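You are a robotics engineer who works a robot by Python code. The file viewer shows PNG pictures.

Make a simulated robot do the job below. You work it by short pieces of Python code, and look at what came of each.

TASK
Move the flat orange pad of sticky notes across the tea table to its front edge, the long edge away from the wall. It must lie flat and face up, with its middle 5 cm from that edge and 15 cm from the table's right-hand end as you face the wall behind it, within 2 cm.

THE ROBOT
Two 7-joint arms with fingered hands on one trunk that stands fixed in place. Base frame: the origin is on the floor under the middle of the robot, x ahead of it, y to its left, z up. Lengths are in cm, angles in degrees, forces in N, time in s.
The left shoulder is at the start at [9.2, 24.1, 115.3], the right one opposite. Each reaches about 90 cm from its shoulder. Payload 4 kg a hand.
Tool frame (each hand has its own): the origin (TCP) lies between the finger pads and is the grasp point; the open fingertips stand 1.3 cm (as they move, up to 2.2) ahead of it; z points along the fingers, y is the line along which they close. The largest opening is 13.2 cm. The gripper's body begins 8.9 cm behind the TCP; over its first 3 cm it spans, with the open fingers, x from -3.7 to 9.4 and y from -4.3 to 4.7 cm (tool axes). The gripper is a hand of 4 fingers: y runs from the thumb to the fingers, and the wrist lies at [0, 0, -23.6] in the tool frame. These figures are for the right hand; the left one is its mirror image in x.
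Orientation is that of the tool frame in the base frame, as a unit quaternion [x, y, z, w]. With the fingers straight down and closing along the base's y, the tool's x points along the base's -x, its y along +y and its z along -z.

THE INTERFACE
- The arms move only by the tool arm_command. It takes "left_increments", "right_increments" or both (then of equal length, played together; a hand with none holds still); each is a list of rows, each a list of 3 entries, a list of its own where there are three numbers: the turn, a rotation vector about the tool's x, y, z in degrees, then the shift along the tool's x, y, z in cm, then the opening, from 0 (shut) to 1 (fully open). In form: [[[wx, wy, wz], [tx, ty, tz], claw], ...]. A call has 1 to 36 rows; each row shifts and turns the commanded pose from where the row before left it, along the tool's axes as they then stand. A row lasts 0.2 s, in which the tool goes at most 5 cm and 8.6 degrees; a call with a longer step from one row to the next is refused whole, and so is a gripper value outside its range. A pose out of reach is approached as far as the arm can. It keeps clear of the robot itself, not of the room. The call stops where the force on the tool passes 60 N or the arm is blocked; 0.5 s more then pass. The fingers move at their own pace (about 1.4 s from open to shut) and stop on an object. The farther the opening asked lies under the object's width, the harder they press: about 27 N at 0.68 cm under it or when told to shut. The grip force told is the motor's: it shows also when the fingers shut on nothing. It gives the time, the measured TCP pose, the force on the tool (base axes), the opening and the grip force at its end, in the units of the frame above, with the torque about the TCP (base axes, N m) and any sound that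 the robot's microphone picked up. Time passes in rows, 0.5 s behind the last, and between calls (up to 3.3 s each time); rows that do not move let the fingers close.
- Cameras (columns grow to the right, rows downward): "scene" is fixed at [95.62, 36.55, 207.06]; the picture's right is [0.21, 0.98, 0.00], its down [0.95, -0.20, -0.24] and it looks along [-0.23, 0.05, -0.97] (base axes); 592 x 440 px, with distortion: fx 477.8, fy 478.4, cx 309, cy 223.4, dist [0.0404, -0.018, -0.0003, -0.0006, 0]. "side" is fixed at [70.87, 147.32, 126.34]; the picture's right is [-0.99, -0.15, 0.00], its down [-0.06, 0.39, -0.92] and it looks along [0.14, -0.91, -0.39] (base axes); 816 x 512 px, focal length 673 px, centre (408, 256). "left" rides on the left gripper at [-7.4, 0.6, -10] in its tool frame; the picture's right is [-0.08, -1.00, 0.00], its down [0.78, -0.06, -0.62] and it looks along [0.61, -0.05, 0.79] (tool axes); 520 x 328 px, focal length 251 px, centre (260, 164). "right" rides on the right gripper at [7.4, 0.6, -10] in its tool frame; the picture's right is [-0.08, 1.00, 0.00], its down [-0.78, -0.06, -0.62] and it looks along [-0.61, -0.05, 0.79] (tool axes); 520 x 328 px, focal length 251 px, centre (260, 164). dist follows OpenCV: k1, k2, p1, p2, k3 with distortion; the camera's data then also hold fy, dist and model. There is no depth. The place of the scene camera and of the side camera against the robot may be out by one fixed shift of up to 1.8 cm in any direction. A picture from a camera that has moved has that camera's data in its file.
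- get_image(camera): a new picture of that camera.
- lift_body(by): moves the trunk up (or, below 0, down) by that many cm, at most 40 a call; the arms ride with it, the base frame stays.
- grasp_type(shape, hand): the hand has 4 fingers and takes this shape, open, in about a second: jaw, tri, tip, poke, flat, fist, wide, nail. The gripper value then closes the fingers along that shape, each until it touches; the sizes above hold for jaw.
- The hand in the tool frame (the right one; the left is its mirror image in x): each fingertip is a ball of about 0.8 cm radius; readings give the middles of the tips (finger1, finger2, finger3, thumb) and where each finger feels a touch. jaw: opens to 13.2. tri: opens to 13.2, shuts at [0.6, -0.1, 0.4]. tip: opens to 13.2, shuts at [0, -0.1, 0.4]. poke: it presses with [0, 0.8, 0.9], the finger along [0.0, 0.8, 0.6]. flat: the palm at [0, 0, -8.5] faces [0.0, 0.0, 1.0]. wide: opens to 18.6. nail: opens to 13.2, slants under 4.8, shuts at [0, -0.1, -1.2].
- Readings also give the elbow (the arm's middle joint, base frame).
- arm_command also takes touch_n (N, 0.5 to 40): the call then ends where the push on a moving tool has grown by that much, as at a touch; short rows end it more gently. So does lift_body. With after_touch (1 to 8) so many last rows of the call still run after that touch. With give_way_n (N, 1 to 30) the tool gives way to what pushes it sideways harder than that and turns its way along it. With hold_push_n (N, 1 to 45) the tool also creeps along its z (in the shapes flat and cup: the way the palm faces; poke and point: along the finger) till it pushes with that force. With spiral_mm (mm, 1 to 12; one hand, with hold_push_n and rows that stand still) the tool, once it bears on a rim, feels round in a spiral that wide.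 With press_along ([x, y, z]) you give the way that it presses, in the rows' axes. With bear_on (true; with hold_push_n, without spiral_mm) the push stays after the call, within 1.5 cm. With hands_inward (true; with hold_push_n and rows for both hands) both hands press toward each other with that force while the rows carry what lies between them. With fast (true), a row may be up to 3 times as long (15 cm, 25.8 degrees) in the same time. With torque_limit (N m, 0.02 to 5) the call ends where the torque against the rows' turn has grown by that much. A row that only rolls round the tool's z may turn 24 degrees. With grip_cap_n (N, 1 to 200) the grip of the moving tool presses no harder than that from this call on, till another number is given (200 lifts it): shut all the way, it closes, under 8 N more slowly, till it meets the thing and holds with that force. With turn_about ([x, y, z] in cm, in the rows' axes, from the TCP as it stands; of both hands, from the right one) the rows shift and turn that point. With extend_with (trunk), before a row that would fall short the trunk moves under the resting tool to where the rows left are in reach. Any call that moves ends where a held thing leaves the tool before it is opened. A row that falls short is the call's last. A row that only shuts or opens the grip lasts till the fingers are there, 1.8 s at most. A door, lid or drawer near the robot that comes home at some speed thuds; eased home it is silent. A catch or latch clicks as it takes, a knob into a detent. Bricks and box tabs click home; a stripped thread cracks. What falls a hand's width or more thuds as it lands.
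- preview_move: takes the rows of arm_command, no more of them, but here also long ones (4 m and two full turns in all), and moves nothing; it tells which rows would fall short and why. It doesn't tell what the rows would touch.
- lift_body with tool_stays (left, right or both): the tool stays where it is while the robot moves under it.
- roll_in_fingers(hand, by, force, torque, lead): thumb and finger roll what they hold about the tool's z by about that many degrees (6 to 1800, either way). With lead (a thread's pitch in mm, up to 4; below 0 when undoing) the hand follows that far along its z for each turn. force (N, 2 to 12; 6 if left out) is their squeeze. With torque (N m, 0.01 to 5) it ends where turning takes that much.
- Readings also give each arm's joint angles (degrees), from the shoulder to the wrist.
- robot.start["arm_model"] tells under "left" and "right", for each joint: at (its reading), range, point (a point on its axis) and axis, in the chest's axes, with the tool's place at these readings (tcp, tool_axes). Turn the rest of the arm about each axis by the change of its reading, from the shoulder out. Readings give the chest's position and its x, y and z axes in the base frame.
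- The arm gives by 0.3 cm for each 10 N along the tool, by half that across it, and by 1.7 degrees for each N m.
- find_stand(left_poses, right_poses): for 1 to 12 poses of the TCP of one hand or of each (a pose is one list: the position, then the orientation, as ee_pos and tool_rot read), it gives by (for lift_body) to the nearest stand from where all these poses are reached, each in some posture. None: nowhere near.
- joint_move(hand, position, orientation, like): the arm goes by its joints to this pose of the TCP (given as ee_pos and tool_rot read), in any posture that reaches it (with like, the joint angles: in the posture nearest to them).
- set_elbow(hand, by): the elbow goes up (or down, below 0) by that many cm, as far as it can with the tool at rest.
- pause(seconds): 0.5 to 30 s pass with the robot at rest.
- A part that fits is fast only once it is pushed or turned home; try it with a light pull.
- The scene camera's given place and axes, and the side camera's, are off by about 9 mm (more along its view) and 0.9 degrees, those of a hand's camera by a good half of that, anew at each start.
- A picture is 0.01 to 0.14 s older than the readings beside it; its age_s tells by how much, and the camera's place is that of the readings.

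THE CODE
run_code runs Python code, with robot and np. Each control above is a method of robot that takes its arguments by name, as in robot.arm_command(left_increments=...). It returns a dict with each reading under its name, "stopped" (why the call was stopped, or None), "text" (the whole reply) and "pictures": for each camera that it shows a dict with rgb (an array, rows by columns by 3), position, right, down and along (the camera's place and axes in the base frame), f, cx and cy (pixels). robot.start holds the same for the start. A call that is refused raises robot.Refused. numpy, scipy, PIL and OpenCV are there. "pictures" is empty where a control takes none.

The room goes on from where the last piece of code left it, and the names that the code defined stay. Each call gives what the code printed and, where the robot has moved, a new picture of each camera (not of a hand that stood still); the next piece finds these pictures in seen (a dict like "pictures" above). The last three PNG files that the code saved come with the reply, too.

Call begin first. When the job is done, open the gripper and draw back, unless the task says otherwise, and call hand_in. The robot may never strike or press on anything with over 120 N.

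Request:
begin()

```text
The code runs in /workdir/runs/start0.
time: 0.0
left_ee_pos: [51.26, 13.49, 103.58]
left_tool_rot: [0.0, 1.0, 0.0, -0.001]
left_wrist_force: [-0.6, 0.3, 0.6]
left_wrist_torque: [-0.02, -0.06, 0.02]
left_finger_gap: 13.18
left_grip_force: 0.0
left_shape: jaw
left_fingertips: [[-2.32, 7.38, 0.5], [-0.04, 7.35, 0.51], [2.36, 7.49, 0.52], [0.03, -7.6, 0.38]]
left_joint angles: [166.6, -13.1, 6.9, 105.1, 11.9, -50.9, 94.0]
left_elbow: [25.09, 15.91, 144.63]
right_ee_pos: [56.45, -24.02, 98.94]
right_tool_rot: [0.0, 1.0, 0.0, 0.0]
right_wrist_force: [0.3, 0.2, 0.4]
right_wrist_torque: [0.0, -0.02, 0.01]
right_finger_gap: 13.16
right_grip_force: 0.1
right_shape: jaw
right_fingertips: [[2.26, 7.38, 0.55], [-0.04, 7.44, 0.46], [-2.26, 7.46, 0.48], [-0.03, -7.46, 0.4]]
right_joint angles: [152.4, 17.2, 17.0, 98.5, -30.7, -52.1, -66.0]
right_elbow: [31.47, -33.19, 139.96]
trunk travel left (down, up): [-16.8, 18.4]
chest position: [7.08, -0.02, 115.7]
chest axes: [[0.9865, 0.0, -0.1639], [0.0, 1.0, 0.0], [0.1639, 0.0, 0.9865]]
at 0 s; pictures: scene, right, left, side
```

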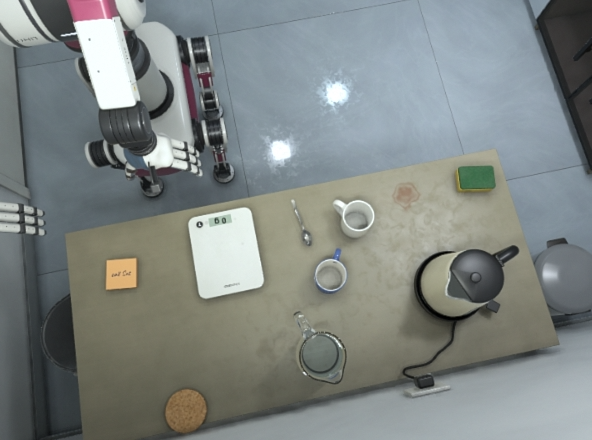

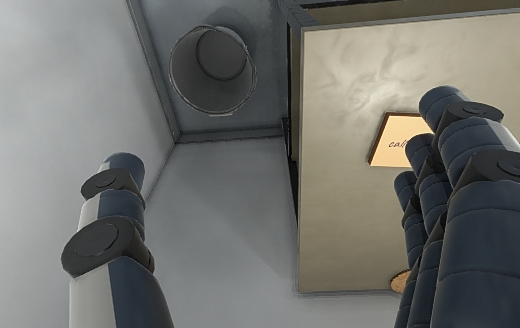

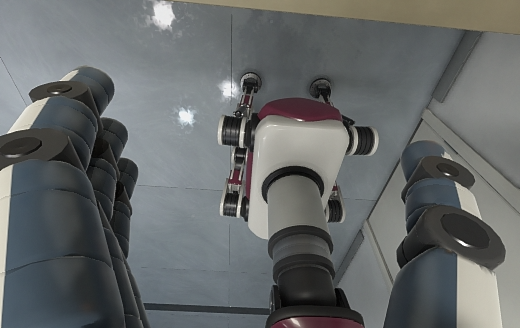

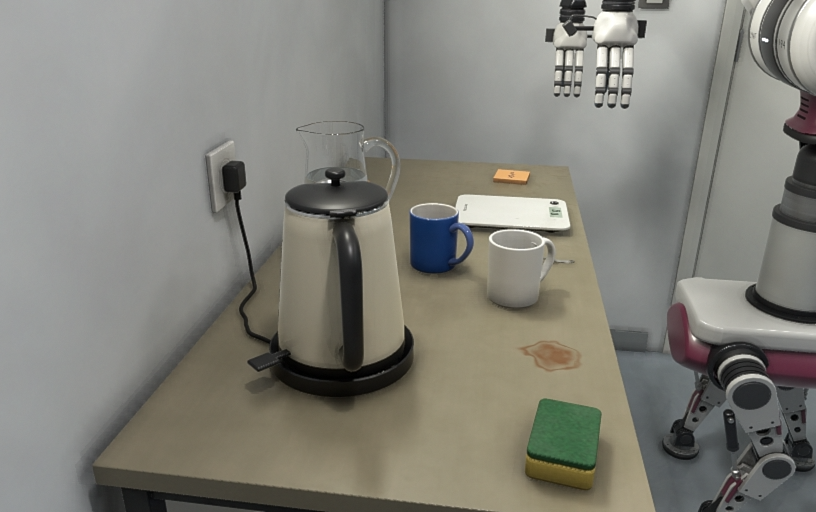

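```python
from PIL import Image
import cv2
s=robot.start
print(s.keys())
for k,p in s['pictures'].items():
    print(k,{a:(b if a!='rgb' else b.shape) for a,b in p.items()})
def up(p,name,box=None,k=3):
    im=Image.fromarray(p['rgb'])
    if box: im=im.crop(box)
    im=im.resize((im.width*k,im.height*k),Image.BICUBIC); im.save(name)
up(s['pictures']['scene'],'a.png',(40,180,290,440),4)
up(s['pictures']['right'],'b.png',None,3)
up(s['pictures']['side'],'c.png',(360,130,620,260),5)
print(s['arm_model'])
```

```text
dict_keys(['stopped', 'text', 'time', 'left_ee_pos', 'left_tool_rot', 'left_wrist_force', 'left_wrist_torque', 'left_finger_gap', 'left_grip_force', 'left_shape', 'left_fingertips', 'left_joint angles', 'left_elbow', 'right_ee_pos', 'right_tool_rot', 'right_wrist_force', 'right_wrist_torque', 'right_finger_gap', 'right_grip_force', 'right_shape', 'right_fingertips', 'right_joint angles', 'right_elbow', 'trunk travel left (down, up)', 'chest position', 'chest axes', 'pictures', 'arm_model'])
scene {'position': array([ 95.62,  36.55, 207.06]), 'right': array([0.2076, 0.9782, 0.    ]), 'down': array([ 0.9503, -0.2016, -0.2371]), 'along': array([-0.2319,  0.0492, -0.9715]), 'f': 477.8, 'cx': 309.0, 'cy': 223.4, 'fy': 478.4, 'dist': array([ 0.0404, -0.018 , -0.0003, -0.0006,  0.    ]), 'model': 'radial', 'age_s': 0.029, 'rgb': (440, 592, 3)}
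right {'position': array([ 48.98, -23.41, 109.09]), 'right': array([ 0.076 ,  0.9971, -0.0011]), 'down': array([ 0.7853, -0.0591,  0.6162]), 'along': array([ 0.6143, -0.0476, -0.7876]), 'f': 250.9, 'cx': 260.0, 'cy': 164.0, 'age_s': 0.02, 'rgb': (328, 520, 3)}
left {'position': array([ 58.7 ,  14.16, 113.57]), 'right': array([ 7.820e-02, -9.969e-01,  8.000e-04]), 'down': array([-0.7844, -0.061 ,  0.6172]), 'along': array([-0.6152, -0.0488, -0.7868]), 'f': 250.9, 'cx': 260.0, 'cy': 164.0, 'age_s': 0.022, 'rgb': (328, 520, 3)}
side {'position': array([ 70.87, 147.32, 126.34]), 'right': array([-0.9891, -0.1474,  0.    ]), 'down': array([-0.0581,  0.3896, -0.9191]), 'along': array([ 0.1355, -0.9091, -0.3939]), 'f': 672.6, 'cx': 408.0, 'cy': 256.0, 'age_s': 0.039, 'rgb': (512, 816, 3)}
{'left': {'at': [166.56, -13.05, 6.91, 105.07, 11.88, -50.93, 94.03], 'range': [[-66.0, 170.0], [-23.0, 147.0], [-147.0, 147.0], [2.0, 144.0], [-164.0, 164.0], [-115.0, 115.0], [-172.0, 172.0]], 'point': [[2.0, 17.02, 0.0], [2.0, 24.12, 0.0], [4.33, 21.79, 9.76], [12.69, 16.01, 31.73], [22.91, 14.7, 29.3], [41.59, 13.53, 18.64], [42.49, 13.53, 13.22]], 'axis': [[0.0, -1.0, 0.0], [-0.9726, 0.0, 0.2325], [-0.2265, 0.2259, -0.9475], [0.1692, 0.9671, 0.1901], [-0.8673, 0.0545, 0.4947], [-0.0692, -0.9975, -0.0114], [-0.164, 0.0001, 0.9865]], 'slides': [False, False, False, False, False, False, False], 'tcp': [45.47, 13.52, -4.67], 'tool_axes': [[-0.9865, 0.0, -0.164], [0.0, 1.0, -0.0001], [0.164, -0.0001, -0.9865]]}, 'right': {'at': [152.37, 17.17, 17.04, 98.48, -30.66, -52.11, -66.03], 'range': [[-66.0, 170.0], [-23.0, 147.0], [-147.0, 147.0], [2.0, 144.0], [-164.0, 164.0], [-115.0, 115.0], [-172.0, 172.0]], 'point': [[2.0, -17.02, 0.0], [2.0, -24.12, 0.0], [6.56, -27.16, 8.71], [19.91, -33.4, 27.93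], [29.87, -30.92, 25.37], [47.37, -24.01, 14.87], [48.27, -24.02, 9.44]], 'axis': [[0.0, -1.0, 0.0], [0.8859, 0.0, -0.4638], [0.4431, -0.2953, 0.8464], [-0.1286, 0.9135, 0.386], [0.8122, 0.3204, -0.4876], [0.4009, -0.9136, 0.0674], [0.1642, -0.0007, -0.9864]], 'slides': [False, False, False, False, False, False, False], 'tcp': [51.25, -24.03, -8.44], 'tool_axes': [[-0.9864, -0.0003, -0.1642], [-0.0002, 1.0, -0.0007], [0.1642, -0.0007, -0.9864]]}}
at 0 s; pictures: a.png, b.png, c.png
```

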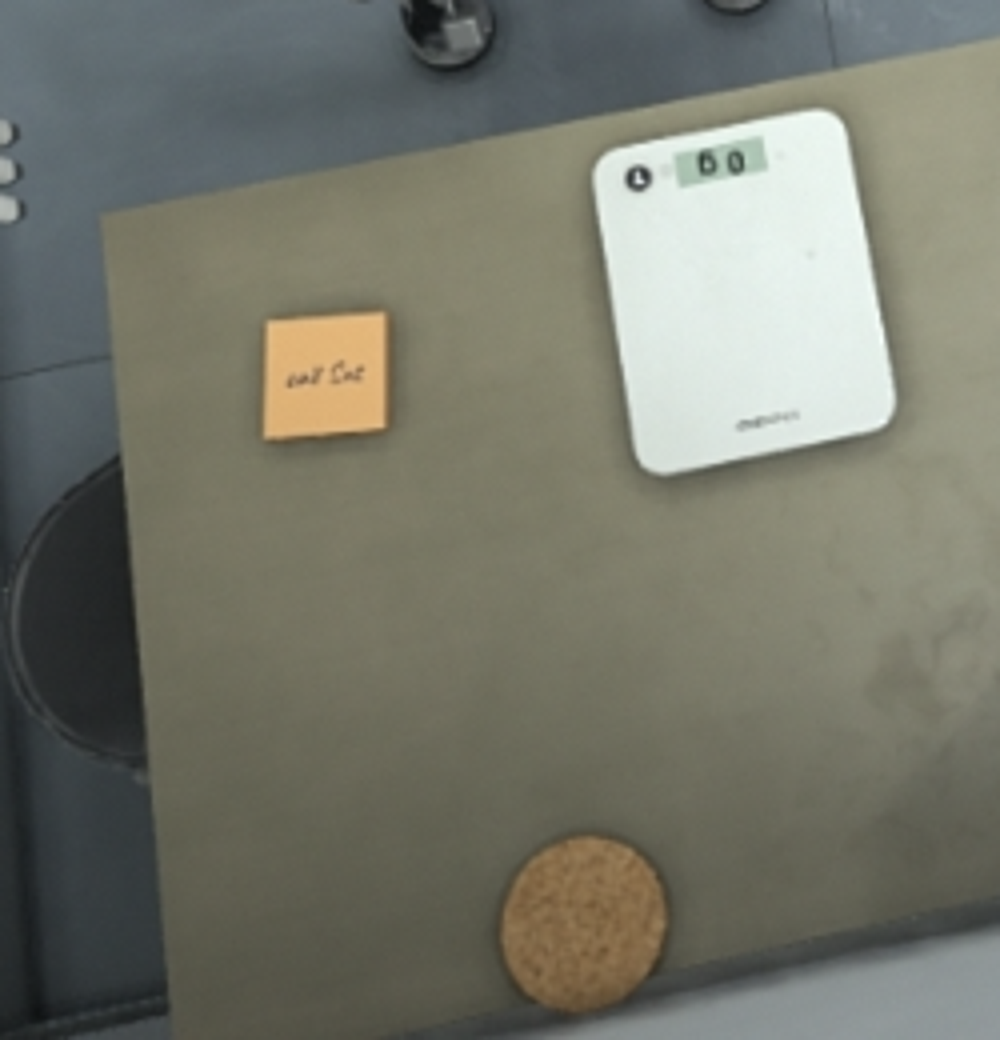

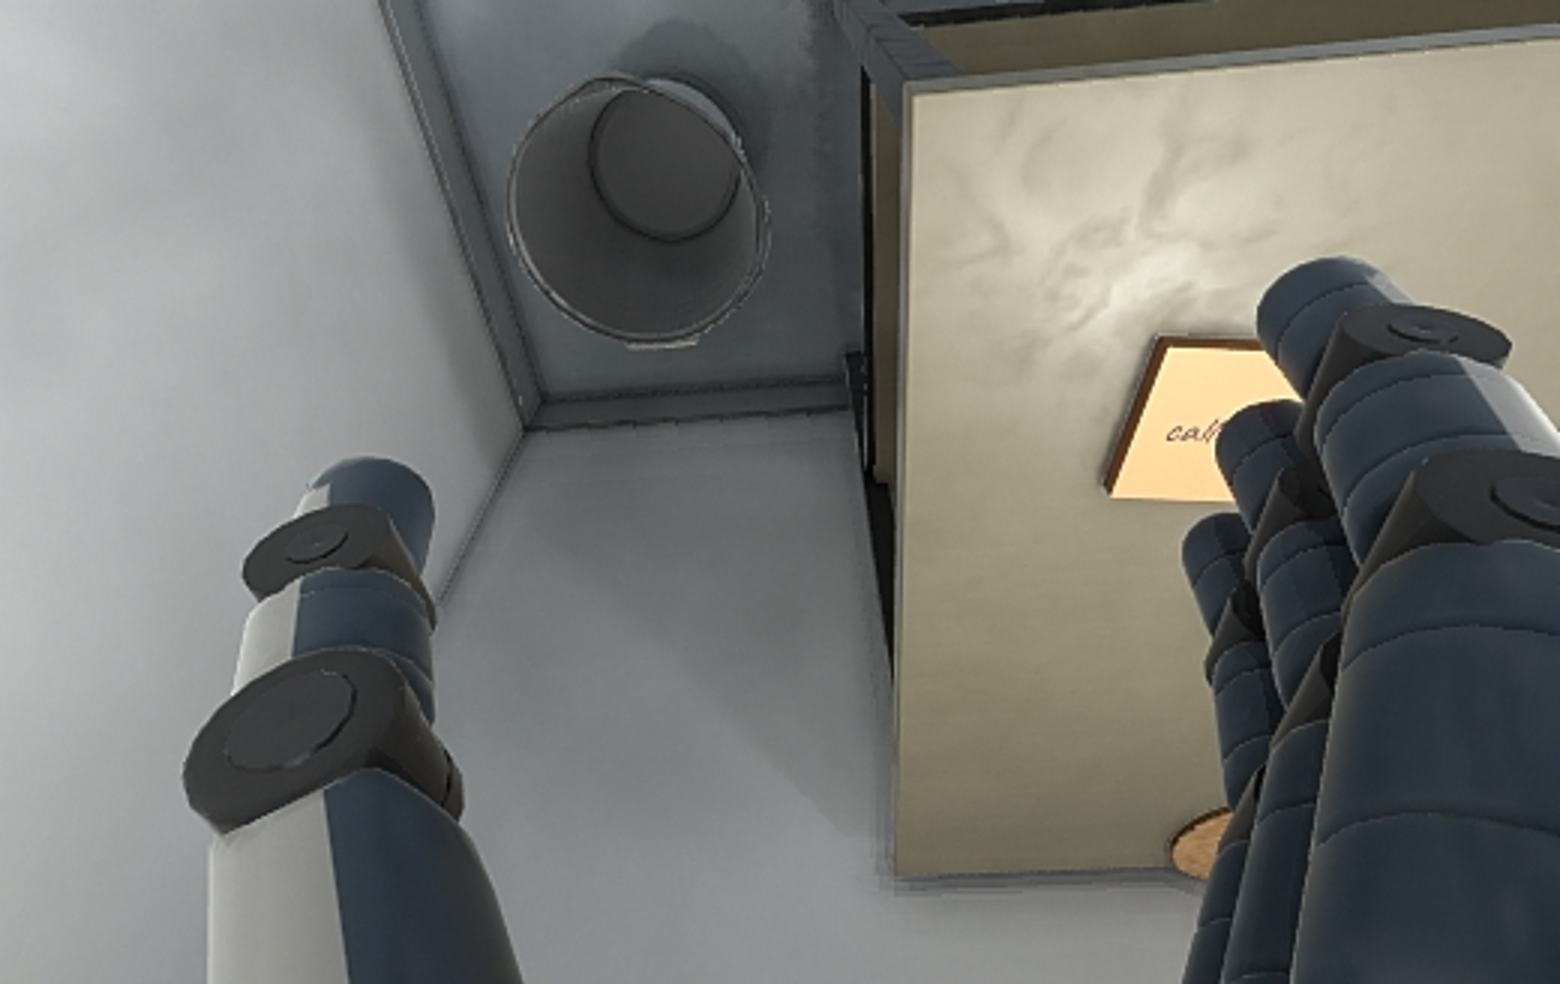

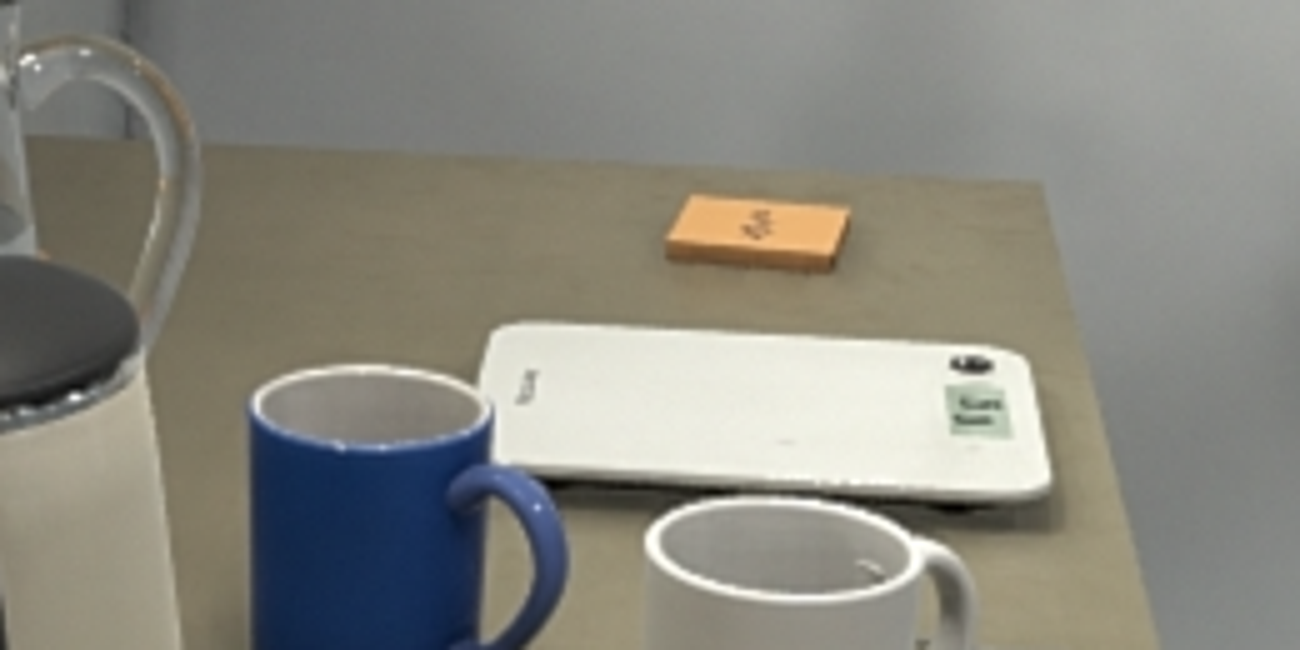

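```python
def ray(p,u,v):
    fx=p['f'];fy=p.get('fy',fx)
    if 'dist' in p:
        K=np.array([[fx,0,p['cx']],[0,fy,p['cy']],[0,0,1]])
        x,y=cv2.undistortPoints(np.array([[[u,v]]],float),K,np.array(p['dist']))[0,0]
    else:
        x=(u-p['cx'])/fx;y=(v-p['cy'])/fy
    d=p['along']+x*p['right']+y*p['down']
    return np.array(p['position']),d/np.linalg.norm(d)
def onz(p,u,v,z):
    o,d=ray(p,u,v);return o+d*(z-o[2])/d[2]
def tri(*rs):
    A=np.zeros((3,3));b=np.zeros(3)
    for o,d in rs:
        M=np.eye(3)-np.outer(d,d);A+=M;b+=M@o
    x=np.linalg.solve(A,b)
    return x,[round(float(np.linalg.norm(np.cross(x-o,d))),2) for o,d in rs]
def proj(p,X):
    d=np.array(X)-p['position'];x=d@p['right']/(d@p['along']);y=d@p['down']/(d@p['along'])
    if 'dist' in p:
        k1,k2,p1,p2,k3=p['dist'];r2=x*x+y*y;c=1+k1*r2+k2*r2*r2
        x,y=x*c+2*p1*x*y+p2*(r2+2*x*x),y*c+p1*(r2+2*y*y)+2*p2*x*y
    return p['cx']+p['f']*x,p['cy']+p.get('fy',p['f'])*y
np.set_printoptions(precision=2,suppress=True)
P=s['pictures'];sc,si,ri=P['scene'],P['side'],P['right']
S=lambda u,v:(40+u/4,180+v/4); I=lambda u,v:(360+u/5,130+v/5); R=lambda u,v:(u/3,v/3)
print('corner',tri(ray(sc,*S(101,215)),ray(si,*I(1044,182)),ray(ri,*R(912,96))))
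print('pad near right',tri(ray(sc,*S(266,320)),ray(si,*I(850,206)),ray(ri,*R(1168,348))))
print('pad far right',tri(ray(sc,*S(264,439)),ray(si,*I(692,195)),ray(ri,*R(1111,497))))
print('pad near left',tri(ray(sc,*S(386,311)),ray(si,*I(835,253))))
print('pad far left',tri(ray(sc,*S(386,428)),ray(si,*I(667,241))))
for z in (72,74,75,76,78):
    print(z,[onz(sc,*a,z) for a in [S(101,215),(495,149.5),(559,345),S(172,1040)]],[onz(ri,*R(*a),z) for a in [(912,96),(1560,41),(896,877)]])
```

```text
corner (array([ 54.84, -20.28,  81.11]), [1.01, 0.56, 0.97])
pad near right (array([ 64.47, -10.09,  82.29]), [0.91, 0.67, 1.01])
pad far right (array([ 72.05, -10.91,  82.21]), [1.08, 0.53, 1.12])
pad near left (array([65.57, -3.59, 81.55]), [0.23, 0.23])
pad far left (array([73.23, -4.54, 81.5 ]), [0.24, 0.24])
72 [array([ 51.87, -25.57,  72.  ]), array([ 52.66, 102.81,  72.  ]), array([110.65, 102.71,  72.  ]), array([107.62, -25.74,  72.  ])] [array([ 56.13, -18.13,  72.  ]), array([56.11,  9.3 , 72.  ]), array([129.64, -17.46,  72.  ])]
74 [array([ 52.52, -24.65,  74.  ]), array([ 53.3 , 101.83,  74.  ]), array([110.42, 101.73,  74.  ]), array([107.44, -24.82,  74.  ])] [array([ 55.75, -18.41,  74.  ]), array([55.72,  7.53, 74.  ]), array([125.29, -17.78,  74.  ])]
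75 [array([ 52.85, -24.19,  75.  ]), array([ 53.62, 101.33,  75.  ]), array([110.31, 101.24,  75.  ]), array([107.36, -24.36,  75.  ])] [array([ 55.56, -18.56,  75.  ]), array([55.53,  6.65, 75.  ]), array([123.11, -17.94,  75.  ])]
76 [array([ 53.17, -23.73,  76.  ]), array([ 53.94, 100.84,  76.  ]), array([110.2 , 100.75,  76.  ]), array([107.27, -23.9 ,  76.  ])] [array([ 55.36, -18.7 ,  76.  ]), array([55.34,  5.77, 76.  ]), array([120.94, -18.1 ,  76.  ])]
78 [array([ 53.82, -22.81,  78.  ]), array([54.57, 99.86, 78.  ]), array([109.98,  99.77,  78.  ]), array([107.09, -22.97,  78.  ])] [array([ 54.98, -18.98,  78.  ]), array([54.95,  4.  , 78.  ]), array([116.59, -18.42,  78.  ])]
at 0 s; pictures: none, as the robot has not moved
```

```python
from scipy.spatial.transform import Rotation as Rot
st={'last':s}
def rows_to(hand,pos,Rg=None,claw=1.0,step=3.0,astep=6.0,frm=None):
    r=st['last']
    p0=np.array(r[hand+'_ee_pos']) if frm is None else np.array(frm[0]); R0=Rot.from_quat(r[hand+'_tool_rot']) if frm is None else frm[1]
    if Rg is None: Rg=R0
    d=np.array(pos,float)-p0; w=(R0.inv()*Rg).as_rotvec()
    n=int(max(1,np.ceil(np.linalg.norm(d)/step),np.ceil(np.degrees(np.linalg.norm(w))/astep)))
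    rows=[];Rc=R0
    for i in range(n):
        rows.append([list(map(float,np.degrees(w/n))),list(map(float,Rc.inv().apply(d/n))),claw])
        Rc=Rc*Rot.from_rotvec(w/n)
    return rows
def show(r,hand='right'):
    st['last']=r
    print('t',r['time'],'stop',r['stopped'],{k[len(hand)+1:]:r[k] for k in r if k.startswith(hand+'_') and not k.endswith('fingertips')})
def go(hand,pos,Rg=None,claw=1.0,step=3.0,**kw):
    r=robot.arm_command(**{hand+'_increments':rows_to(hand,pos,Rg,claw,step)},**kw);show(r,hand);return r
DOWN=Rot.from_quat([0,1,0,0])
r=go('left',[48,32,106])
views=[]
r=go('right',[54,-13,99],DOWN)
views.append(robot.get_image(camera='right')['pictures']['right'])
up(views[-1],'a.png')
r=go('right',[62,-7,97],DOWN)
views.append(robot.get_image(camera='right')['pictures']['right'])
up(views[-1],'b.png')
print(r['text'])
```

```text
t 1.9 stop None {'ee_pos': [47.85, 32.17, 105.89], 'tool_rot': [0.0, 1.0, -0.001, 0.0], 'wrist_force': [0.9, -0.5, 0.4], 'wrist_torque': [0.03, 0.01, 0.03], 'finger_gap': 13.19, 'grip_force': 0.1, 'shape': 'jaw', 'joint angles': [169.5, 41.4, 20.0, 112.1, -48.8, -68.5, 121.6], 'elbow': [20.96, 45.98, 139.61]}
t 3.2 stop None {'ee_pos': [54.08, -12.97, 99.0], 'tool_rot': [0.001, 1.0, -0.001, 0.0], 'wrist_force': [-0.1, 0.3, -0.8], 'wrist_torque': [0.05, -0.01, 0.0], 'finger_gap': 13.16, 'grip_force': 0.1, 'shape': 'jaw', 'joint angles': [152.5, 5.7, 24.6, 100.8, -25.4, -49.4, -55.7], 'elbow': [31.79, -26.15, 141.09]}
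t 4.5 stop None {'ee_pos': [62.02, -7.21, 96.95], 'tool_rot': [0.001, 1.0, 0.0, -0.001], 'wrist_force': [-0.8, 0.9, 0.7], 'wrist_torque': [-0.04, -0.01, 0.04], 'finger_gap': 13.16, 'grip_force': 0.1, 'shape': 'jaw', 'joint angles': [138.4, -2.4, 27.4, 76.0, -23.1, -58.3, -57.5], 'elbow': [37.4, -21.26, 134.9]}
time: 4.5
left_ee_pos: [47.85, 32.09, 106.0]
left_tool_rot: [0.0, 1.0, 0.0, -0.001]
left_wrist_force: [-0.2, 0.6, 0.1]
left_wrist_torque: [0.02, 0.0, 0.01]
left_finger_gap: 13.19
left_grip_force: 0.0
left_shape: jaw
left_fingertips: [[-2.32, 7.38, 0.5], [-0.04, 7.35, 0.51], [2.36, 7.49, 0.52], [0.03, -7.6, 0.38]]
left_joint angles: [169.5, 41.1, 20.0, 112.0, -48.5, -68.6, 121.4]
left_elbow: [20.85, 46.04, 139.41]
right_ee_pos: [62.02, -7.21, 96.95]
right_tool_rot: [0.001, 1.0, 0.0, -0.001]
right_wrist_force: [-0.8, 0.9, 0.7]
right_wrist_torque: [-0.04, -0.01, 0.04]
right_finger_gap: 13.16
right_grip_force: 0.1
right_shape: jaw
right_fingertips: [[2.26, 7.38, 0.55], [-0.04, 7.44, 0.46], [-2.26, 7.46, 0.48], [-0.03, -7.46, 0.4]]
right_joint angles: [138.4, -2.4, 27.4, 76.0, -23.1, -58.3, -57.5]
right_elbow: [37.4, -21.26, 134.9]
right joints allow a turn about the tool's z of: [90.0, -130.0]
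trunk travel left (down, up): [-16.8, 18.4]
chest position: [7.36, -0.02, 115.75]
chest axes: [[0.9867, 0.0, -0.1624], [0.0, 1.0, 0.0], [0.1624, 0.0, 0.9867]]
at 4 s; pictures: scene, right, left, side, a.png, b.png
```

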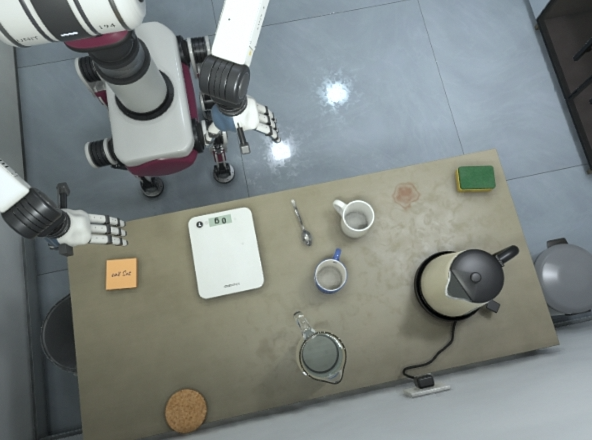

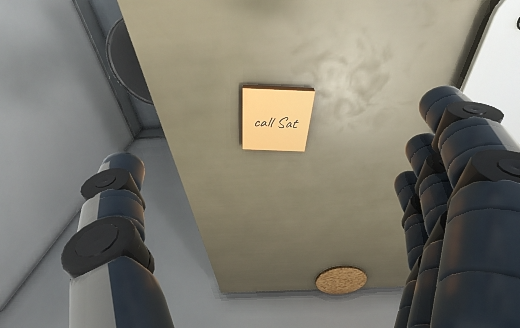

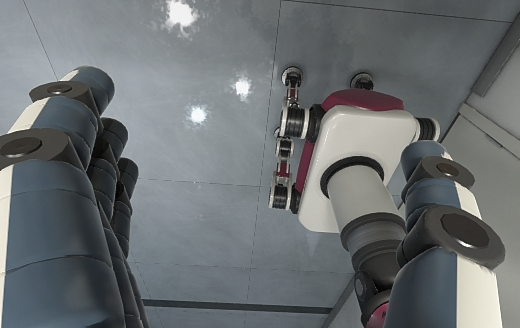

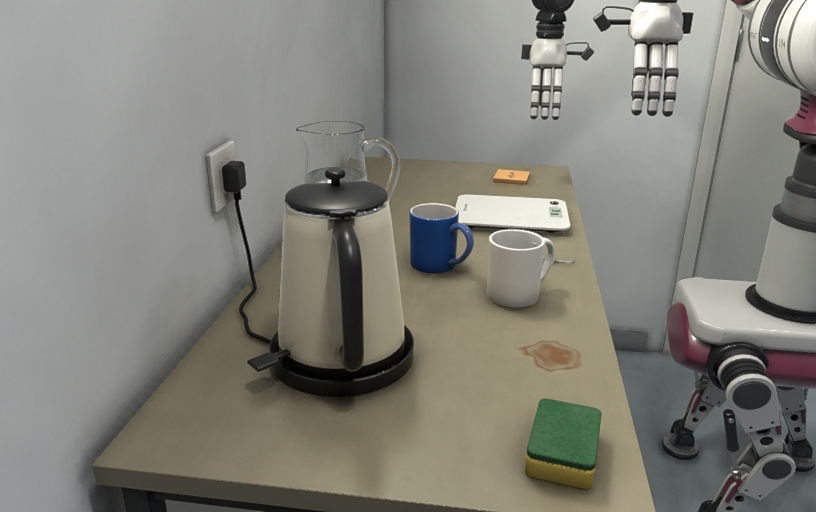

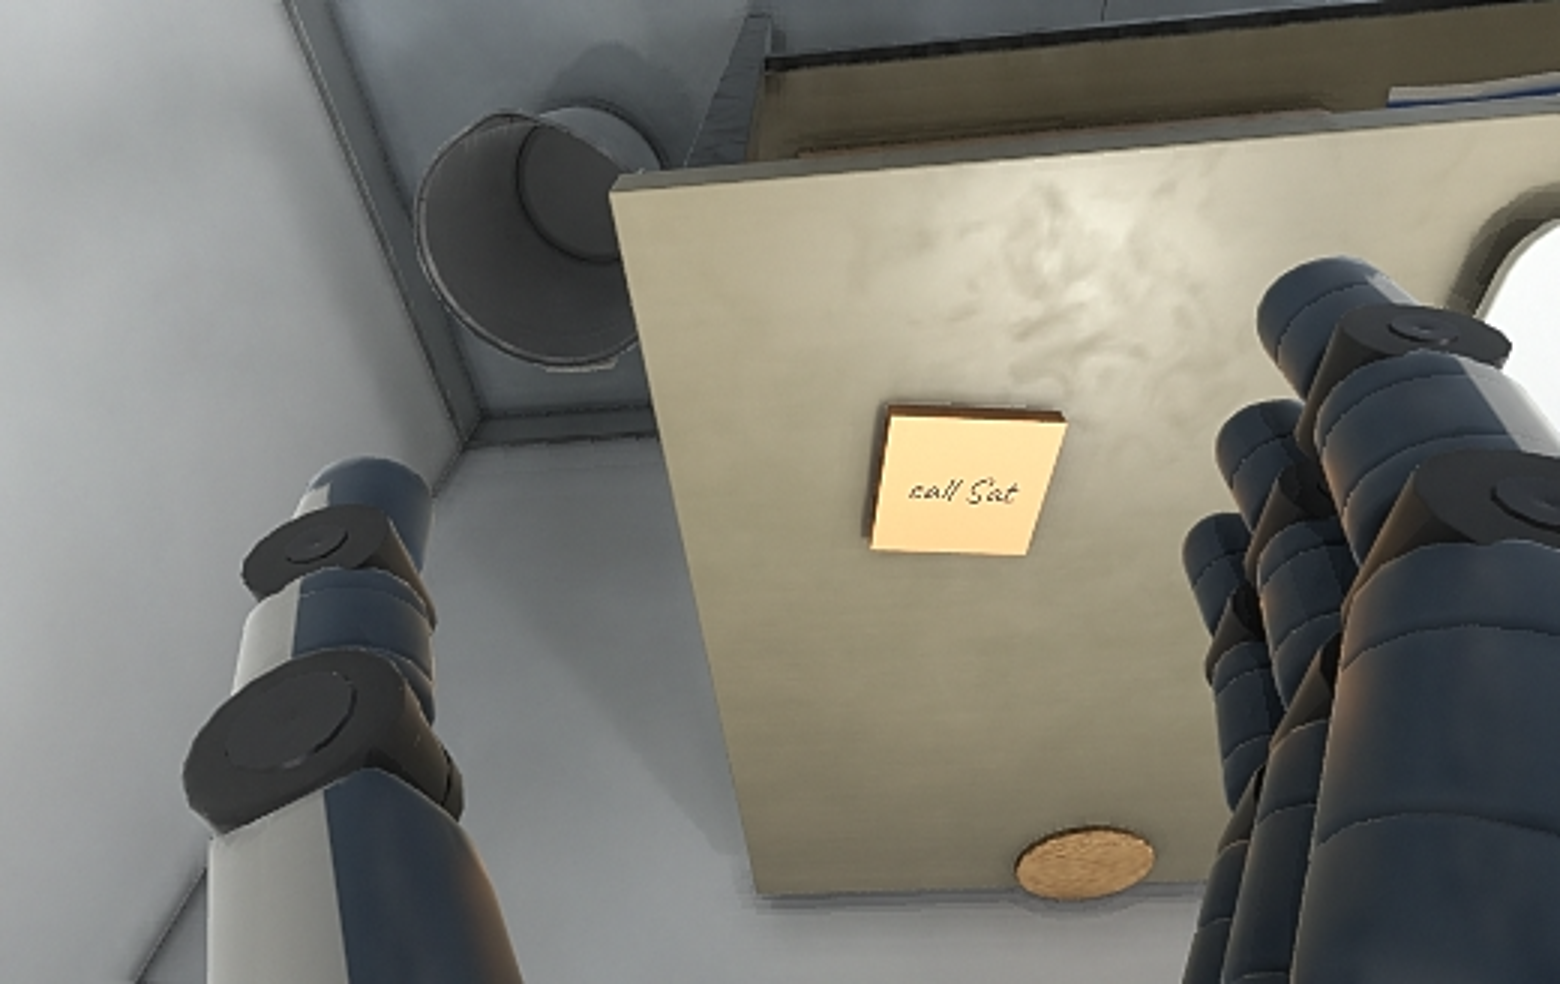

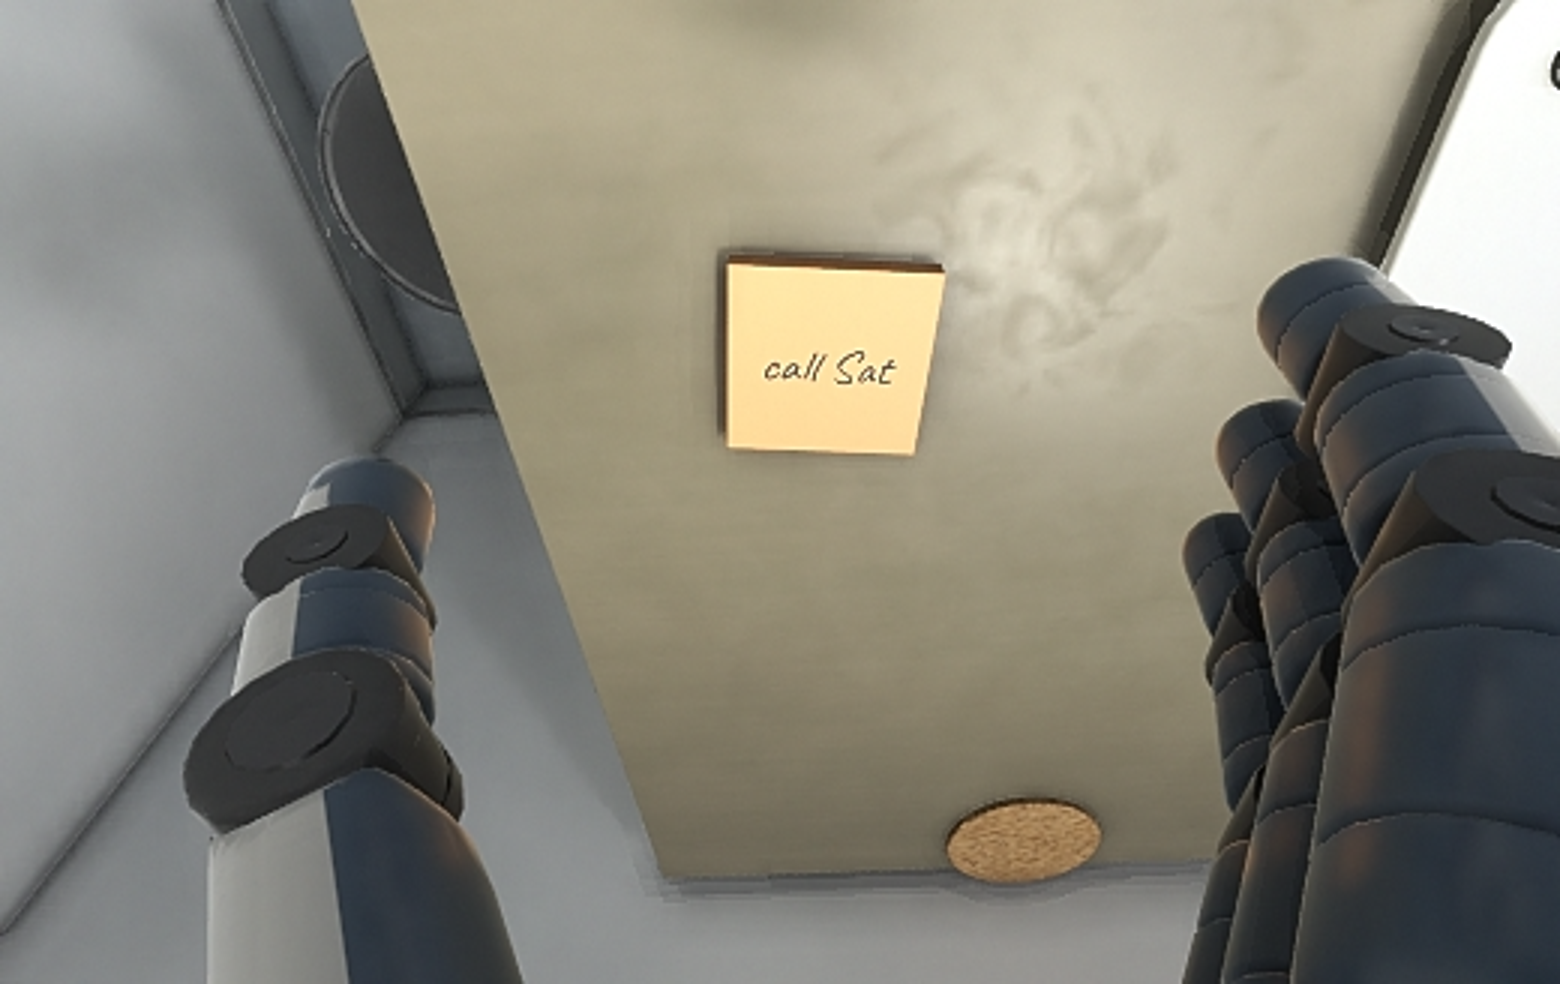

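```python
R=lambda u,v:((u+.5)/3-.5,(v+.5)/3-.5)
v0,v1,v2=ri,views[0],views[1]
print('corner',tri(ray(v0,*R(912,96)),ray(v1,*R(610,191))))
print('far corner',tri(ray(v0,*R(896,877)),ray(v1,*R(757,894)),ray(v2,*R(664,877))))
print('NR',tri(ray(v0,*R(1168,348)),ray(v1,*R(890,416)),ray(v2,*R(728,264))))
print('FR',tri(ray(v0,*R(1111,497)),ray(v1,*R(871,548)),ray(v2,*R(728,447))))
print('NL',tri(ray(v1,*R(1067,423)),ray(v2,*R(944,273))))
print('FL',tri(ray(v1,*R(1026,555)),ray(v2,*R(914,455))))
for z in (79,80,81,82):
    print(z,'v1',[onz(v1,*R(*a),z) for a in [(610,191),(1560,114),(757,894)]])
    q=np.array([onz(v1,*R(*a),z+1) for a in [(890,416),(1067,423),(1026,555),(871,548)]]);print('  ',q.mean(0),np.linalg.norm(q-np.roll(q,1,0),axis=1))
    q=np.array([onz(v2,*R(*a),z+1) for a in [(728,264),(944,273),(914,455),(728,447)]]);print('  ',q.mean(0),np.linalg.norm(q-np.roll(q,1,0),axis=1),q.ravel())
```

```text
corner (array([ 54.49, -19.35,  80.36]), [0.0, 0.0])
far corner (array([108.62, -19.09,  81.47]), [0.1, 0.06, 0.12])
NR (array([64.15, -9.02, 81.67]), [0.01, 0.11, 0.11])
FR (array([71.62, -9.9 , 81.81]), [0.02, 0.07, 0.06])
NL (array([64.91, -1.58, 81.96]), [0.07, 0.07])
FL (array([72.57, -2.37, 81.87]), [0.06, 0.06])
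79 v1 [array([ 54.87, -19.69,  79.  ]), array([54.84, 15.26, 79.  ]), array([114.21, -19.77,  79.  ])]
   [69.83 -5.32 80.  ] [8.07 8.11 8.18 8.16]
   [69.26 -5.6  80.  ] [8.15 8.   8.23 8.14] [ 64.71  -9.1   80.    65.68  -1.16  80.    73.86  -2.03  80.    72.8
 -10.1   80.  ]
80 v1 [array([ 54.6 , -19.44,  80.  ]), array([54.57, 14.34, 80.  ]), array([111.96, -19.52,  80.  ])]
   [69.03 -5.56 81.  ] [7.8  7.83 7.9  7.88]
   [68.72 -5.62 81.  ] [7.85 7.7  7.92 7.83] [64.33 -9.   81.   65.26 -1.35 81.   73.14 -2.19 81.   72.12 -9.96 81.  ]
81 v1 [array([ 54.32, -19.2 ,  81.  ]), array([54.3 , 13.42, 81.  ]), array([109.72, -19.27,  81.  ])]
   [68.23 -5.81 82.  ] [7.52 7.55 7.62 7.6 ]
   [68.17 -5.65 82.  ] [7.55 7.41 7.62 7.53] [63.95 -8.89 82.   64.85 -1.54 82.   72.43 -2.35 82.   71.45 -9.82 82.  ]
82 v1 [array([ 54.05, -18.95,  82.  ]), array([54.02, 12.5 , 82.  ]), array([107.47, -19.03,  82.  ])]
   [67.44 -6.05 83.  ] [7.24 7.27 7.34 7.31]
   [67.63 -5.67 83.  ] [7.25 7.11 7.32 7.23] [63.58 -8.79 83.   64.44 -1.73 83.   71.71 -2.5  83.   70.77 -9.68 83.  ]
at 4 s; pictures: none, as the robot has not moved
```

```python
RG=Rot.from_euler('z',-6.7,degrees=True)*DOWN
r=go('right',[68.3,-5.7,89],RG)
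for c in (0.55,0.62,0.72):
    r=robot.arm_command(right_increments=[[[0,0,0],[0,0,0],c]]*3);show(r);print(c,r['right_fingertips'])
p=robot.get_image(camera='right')['pictures']['right'];views.append(p);up(p,'a.png')
```

```text
t 5.7 stop None {'ee_pos': [68.16, -5.32, 89.03], 'tool_rot': [0.057, 0.998, 0.0, 0.001], 'wrist_force': [0.3, 0.9, -1.1], 'wrist_torque': [0.05, -0.01, 0.0], 'finger_gap': 13.16, 'grip_force': 0.2, 'shape': 'jaw', 'joint angles': [120.6, -8.4, 24.2, 52.3, -22.2, -61.9, -55.7], 'elbow': [41.92, -17.7, 124.93]}
t 7.9 stop None {'ee_pos': [68.18, -5.27, 88.97], 'tool_rot': [0.057, 0.998, 0.0, 0.001], 'wrist_force': [-0.4, 0.0, 0.5], 'mean force': [0.02, -0.09, -0.08], 'wrist_torque': [0.01, 0.02, -0.02], 'finger_gap': 7.18, 'grip_force': 0.0, 'shape': 'jaw', 'joint angles': [120.7, -8.4, 24.2, 52.6, -22.3, -61.5, -55.7], 'elbow': [41.51, -17.79, 125.32]}
0.55 [[2.3, 4.36, 0.52], [-0.05, 4.4, 0.52], [-2.31, 4.44, 0.57], [0.0, -4.5, 0.38]]
t 8.8 stop None {'ee_pos': [68.18, -5.27, 88.97], 'tool_rot': [0.057, 0.998, 0.0, 0.001], 'wrist_force': [-0.2, -0.3, 0.7], 'mean force': [-0.13, -0.17, -0.16], 'wrist_torque': [0.0, -0.01, 0.01], 'finger_gap': 7.94, 'grip_force': 0.0, 'shape': 'jaw', 'joint angles': [120.7, -8.4, 24.2, 52.6, -22.3, -61.5, -55.7], 'elbow': [41.51, -17.79, 125.32]}
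0.62 [[2.27, 4.82, 0.52], [-0.01, 4.91, 0.47], [-2.28, 4.98, 0.53], [-0.08, -4.99, 0.38]]
t 10.2 stop None {'ee_pos': [68.18, -5.27, 88.97], 'tool_rot': [0.057, 0.998, 0.0, 0.001], 'wrist_force': [-1.0, 0.3, 0.6], 'mean force': [0.15, -0.03, -0.16], 'wrist_torque': [-0.01, 0.0, -0.03], 'finger_gap': 9.31, 'grip_force': 0.0, 'shape': 'jaw', 'joint angles': [120.7, -8.4, 24.2, 52.6, -22.3, -61.5, -55.7], 'elbow': [41.51, -17.79, 125.32]}
0.72 [[2.29, 5.44, 0.57], [0.09, 5.38, 0.49], [-2.32, 5.46, 0.47], [-0.02, -5.65, 0.3]]
at 10 s; pictures: scene, right, side, a.png
```

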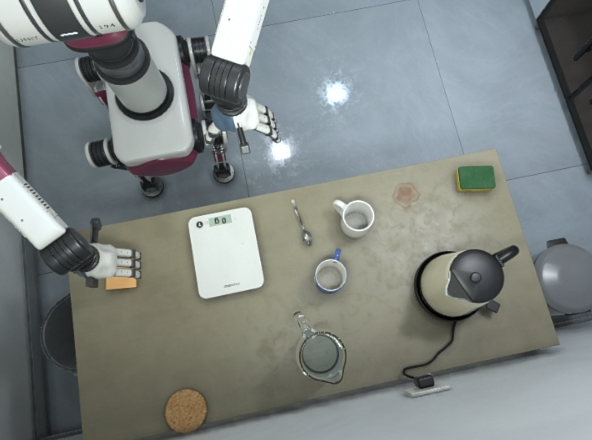

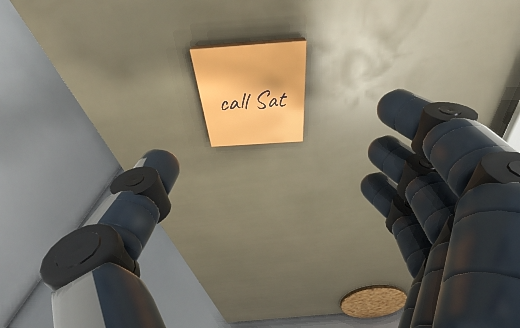

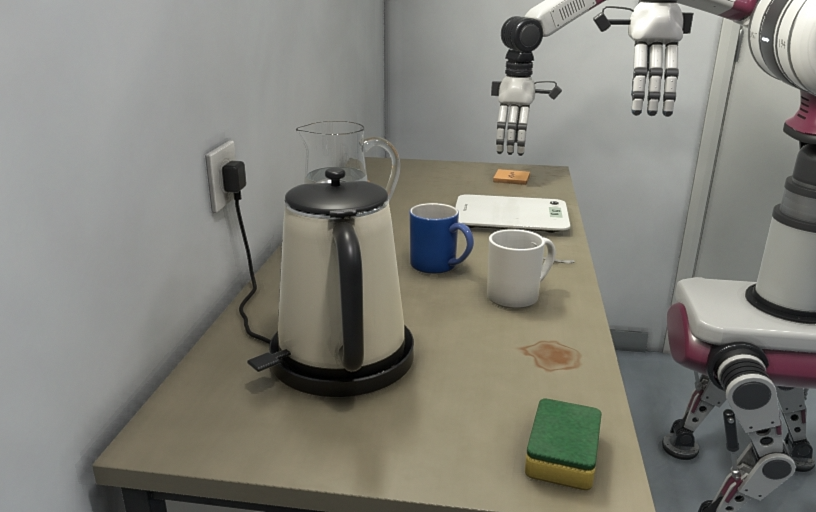

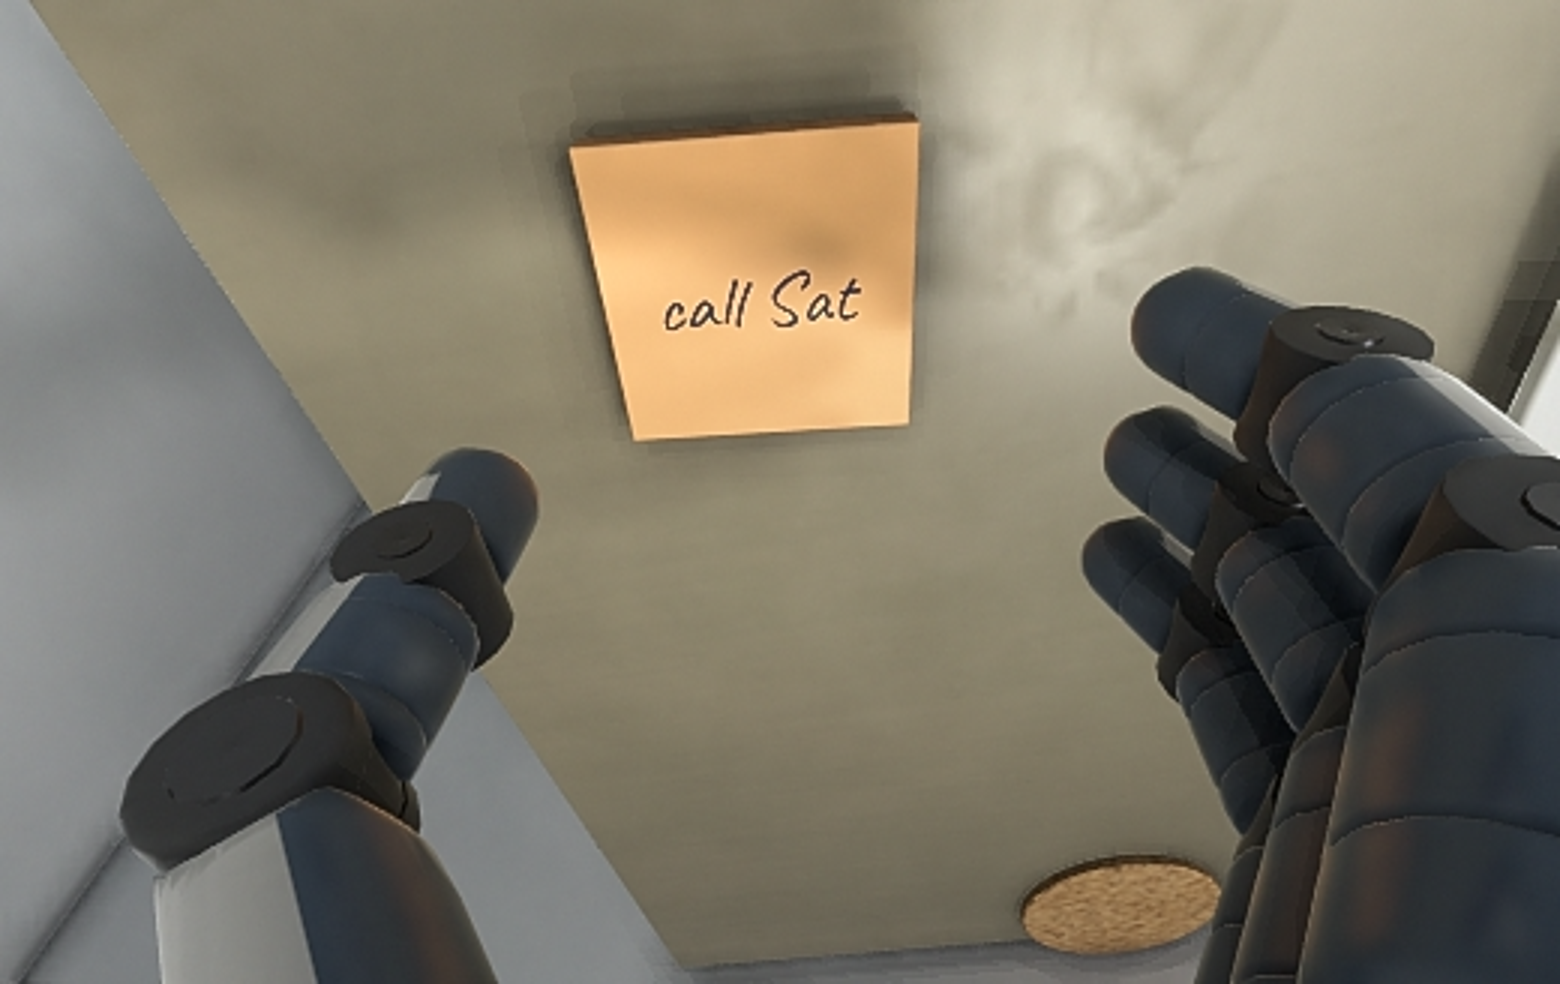

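```python
v3=views[-1]
cs=[[(890,416),(728,264),(570,149)],[(1067,423),(944,273),(919,121)],[(1026,555),(914,455),(908,423)],[(871,548),(728,447),(635,440)]]
Q=[]
for c in cs:
    x,e=tri(*[ray(v,*R(*a)) for v,a in zip((v1,v2,v3),c)]);Q.append(x);print(x,e)
Q=np.array(Q);print(Q.mean(0),np.linalg.norm(Q-np.roll(Q,1,0),axis=1))
q=np.array([onz(v3,*R(*c[2]),81.8) for c in cs]);print(q.mean(0),np.linalg.norm(q-np.roll(q,1,0),axis=1))
d=(q[3]-q[0])+(q[2]-q[1]);print(np.degrees(np.arctan2(d[1],d[0])))
Rt=Rot.from_quat(r['right_tool_rot'])
for t in r['right_fingertips']: print(np.array(proj(v3,np.array(r['right_ee_pos'])+Rt.apply(t)))*3+1)
r=go('right',[68.3,-5.6,84.0],RG,claw=0.76,step=1.5)
p=robot.get_image(camera='right')['pictures']['right'];views.append(p);up(p,'a.png')
```

```text
[64.19 -9.04 81.63] [0.08, 0.14, 0.06]
[65.02 -1.57 81.81] [0.03, 0.11, 0.08]
[72.31 -2.48 82.2 ] [0.04, 0.11, 0.07]
[71.61 -9.92 81.85] [0.04, 0.1, 0.06]
[68.28 -5.76 81.87] [7.48 7.52 7.36 7.48]
[68.39 -5.8  81.8 ] [7.56 7.46 7.57 7.53]
-7.011972977285264
[1125.86  297.57]
[1097.05  423.76]
[1078.4   532.41]
[452.38 477.28]
t 11.4 stop None {'ee_pos': [68.26, -5.77, 84.06], 'tool_rot': [0.057, 0.998, 0.0, 0.001], 'wrist_force': [-0.6, -0.8, -1.1], 'wrist_torque': [0.02, 0.03, -0.03], 'finger_gap': 9.83, 'grip_force': 0.1, 'shape': 'jaw', 'joint angles': [115.3, -8.7, 22.7, 50.7, -23.1, -58.0, -56.1], 'elbow': [42.4, -17.8, 122.12]}
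at 11 s; pictures: scene, right, side, a.png
```

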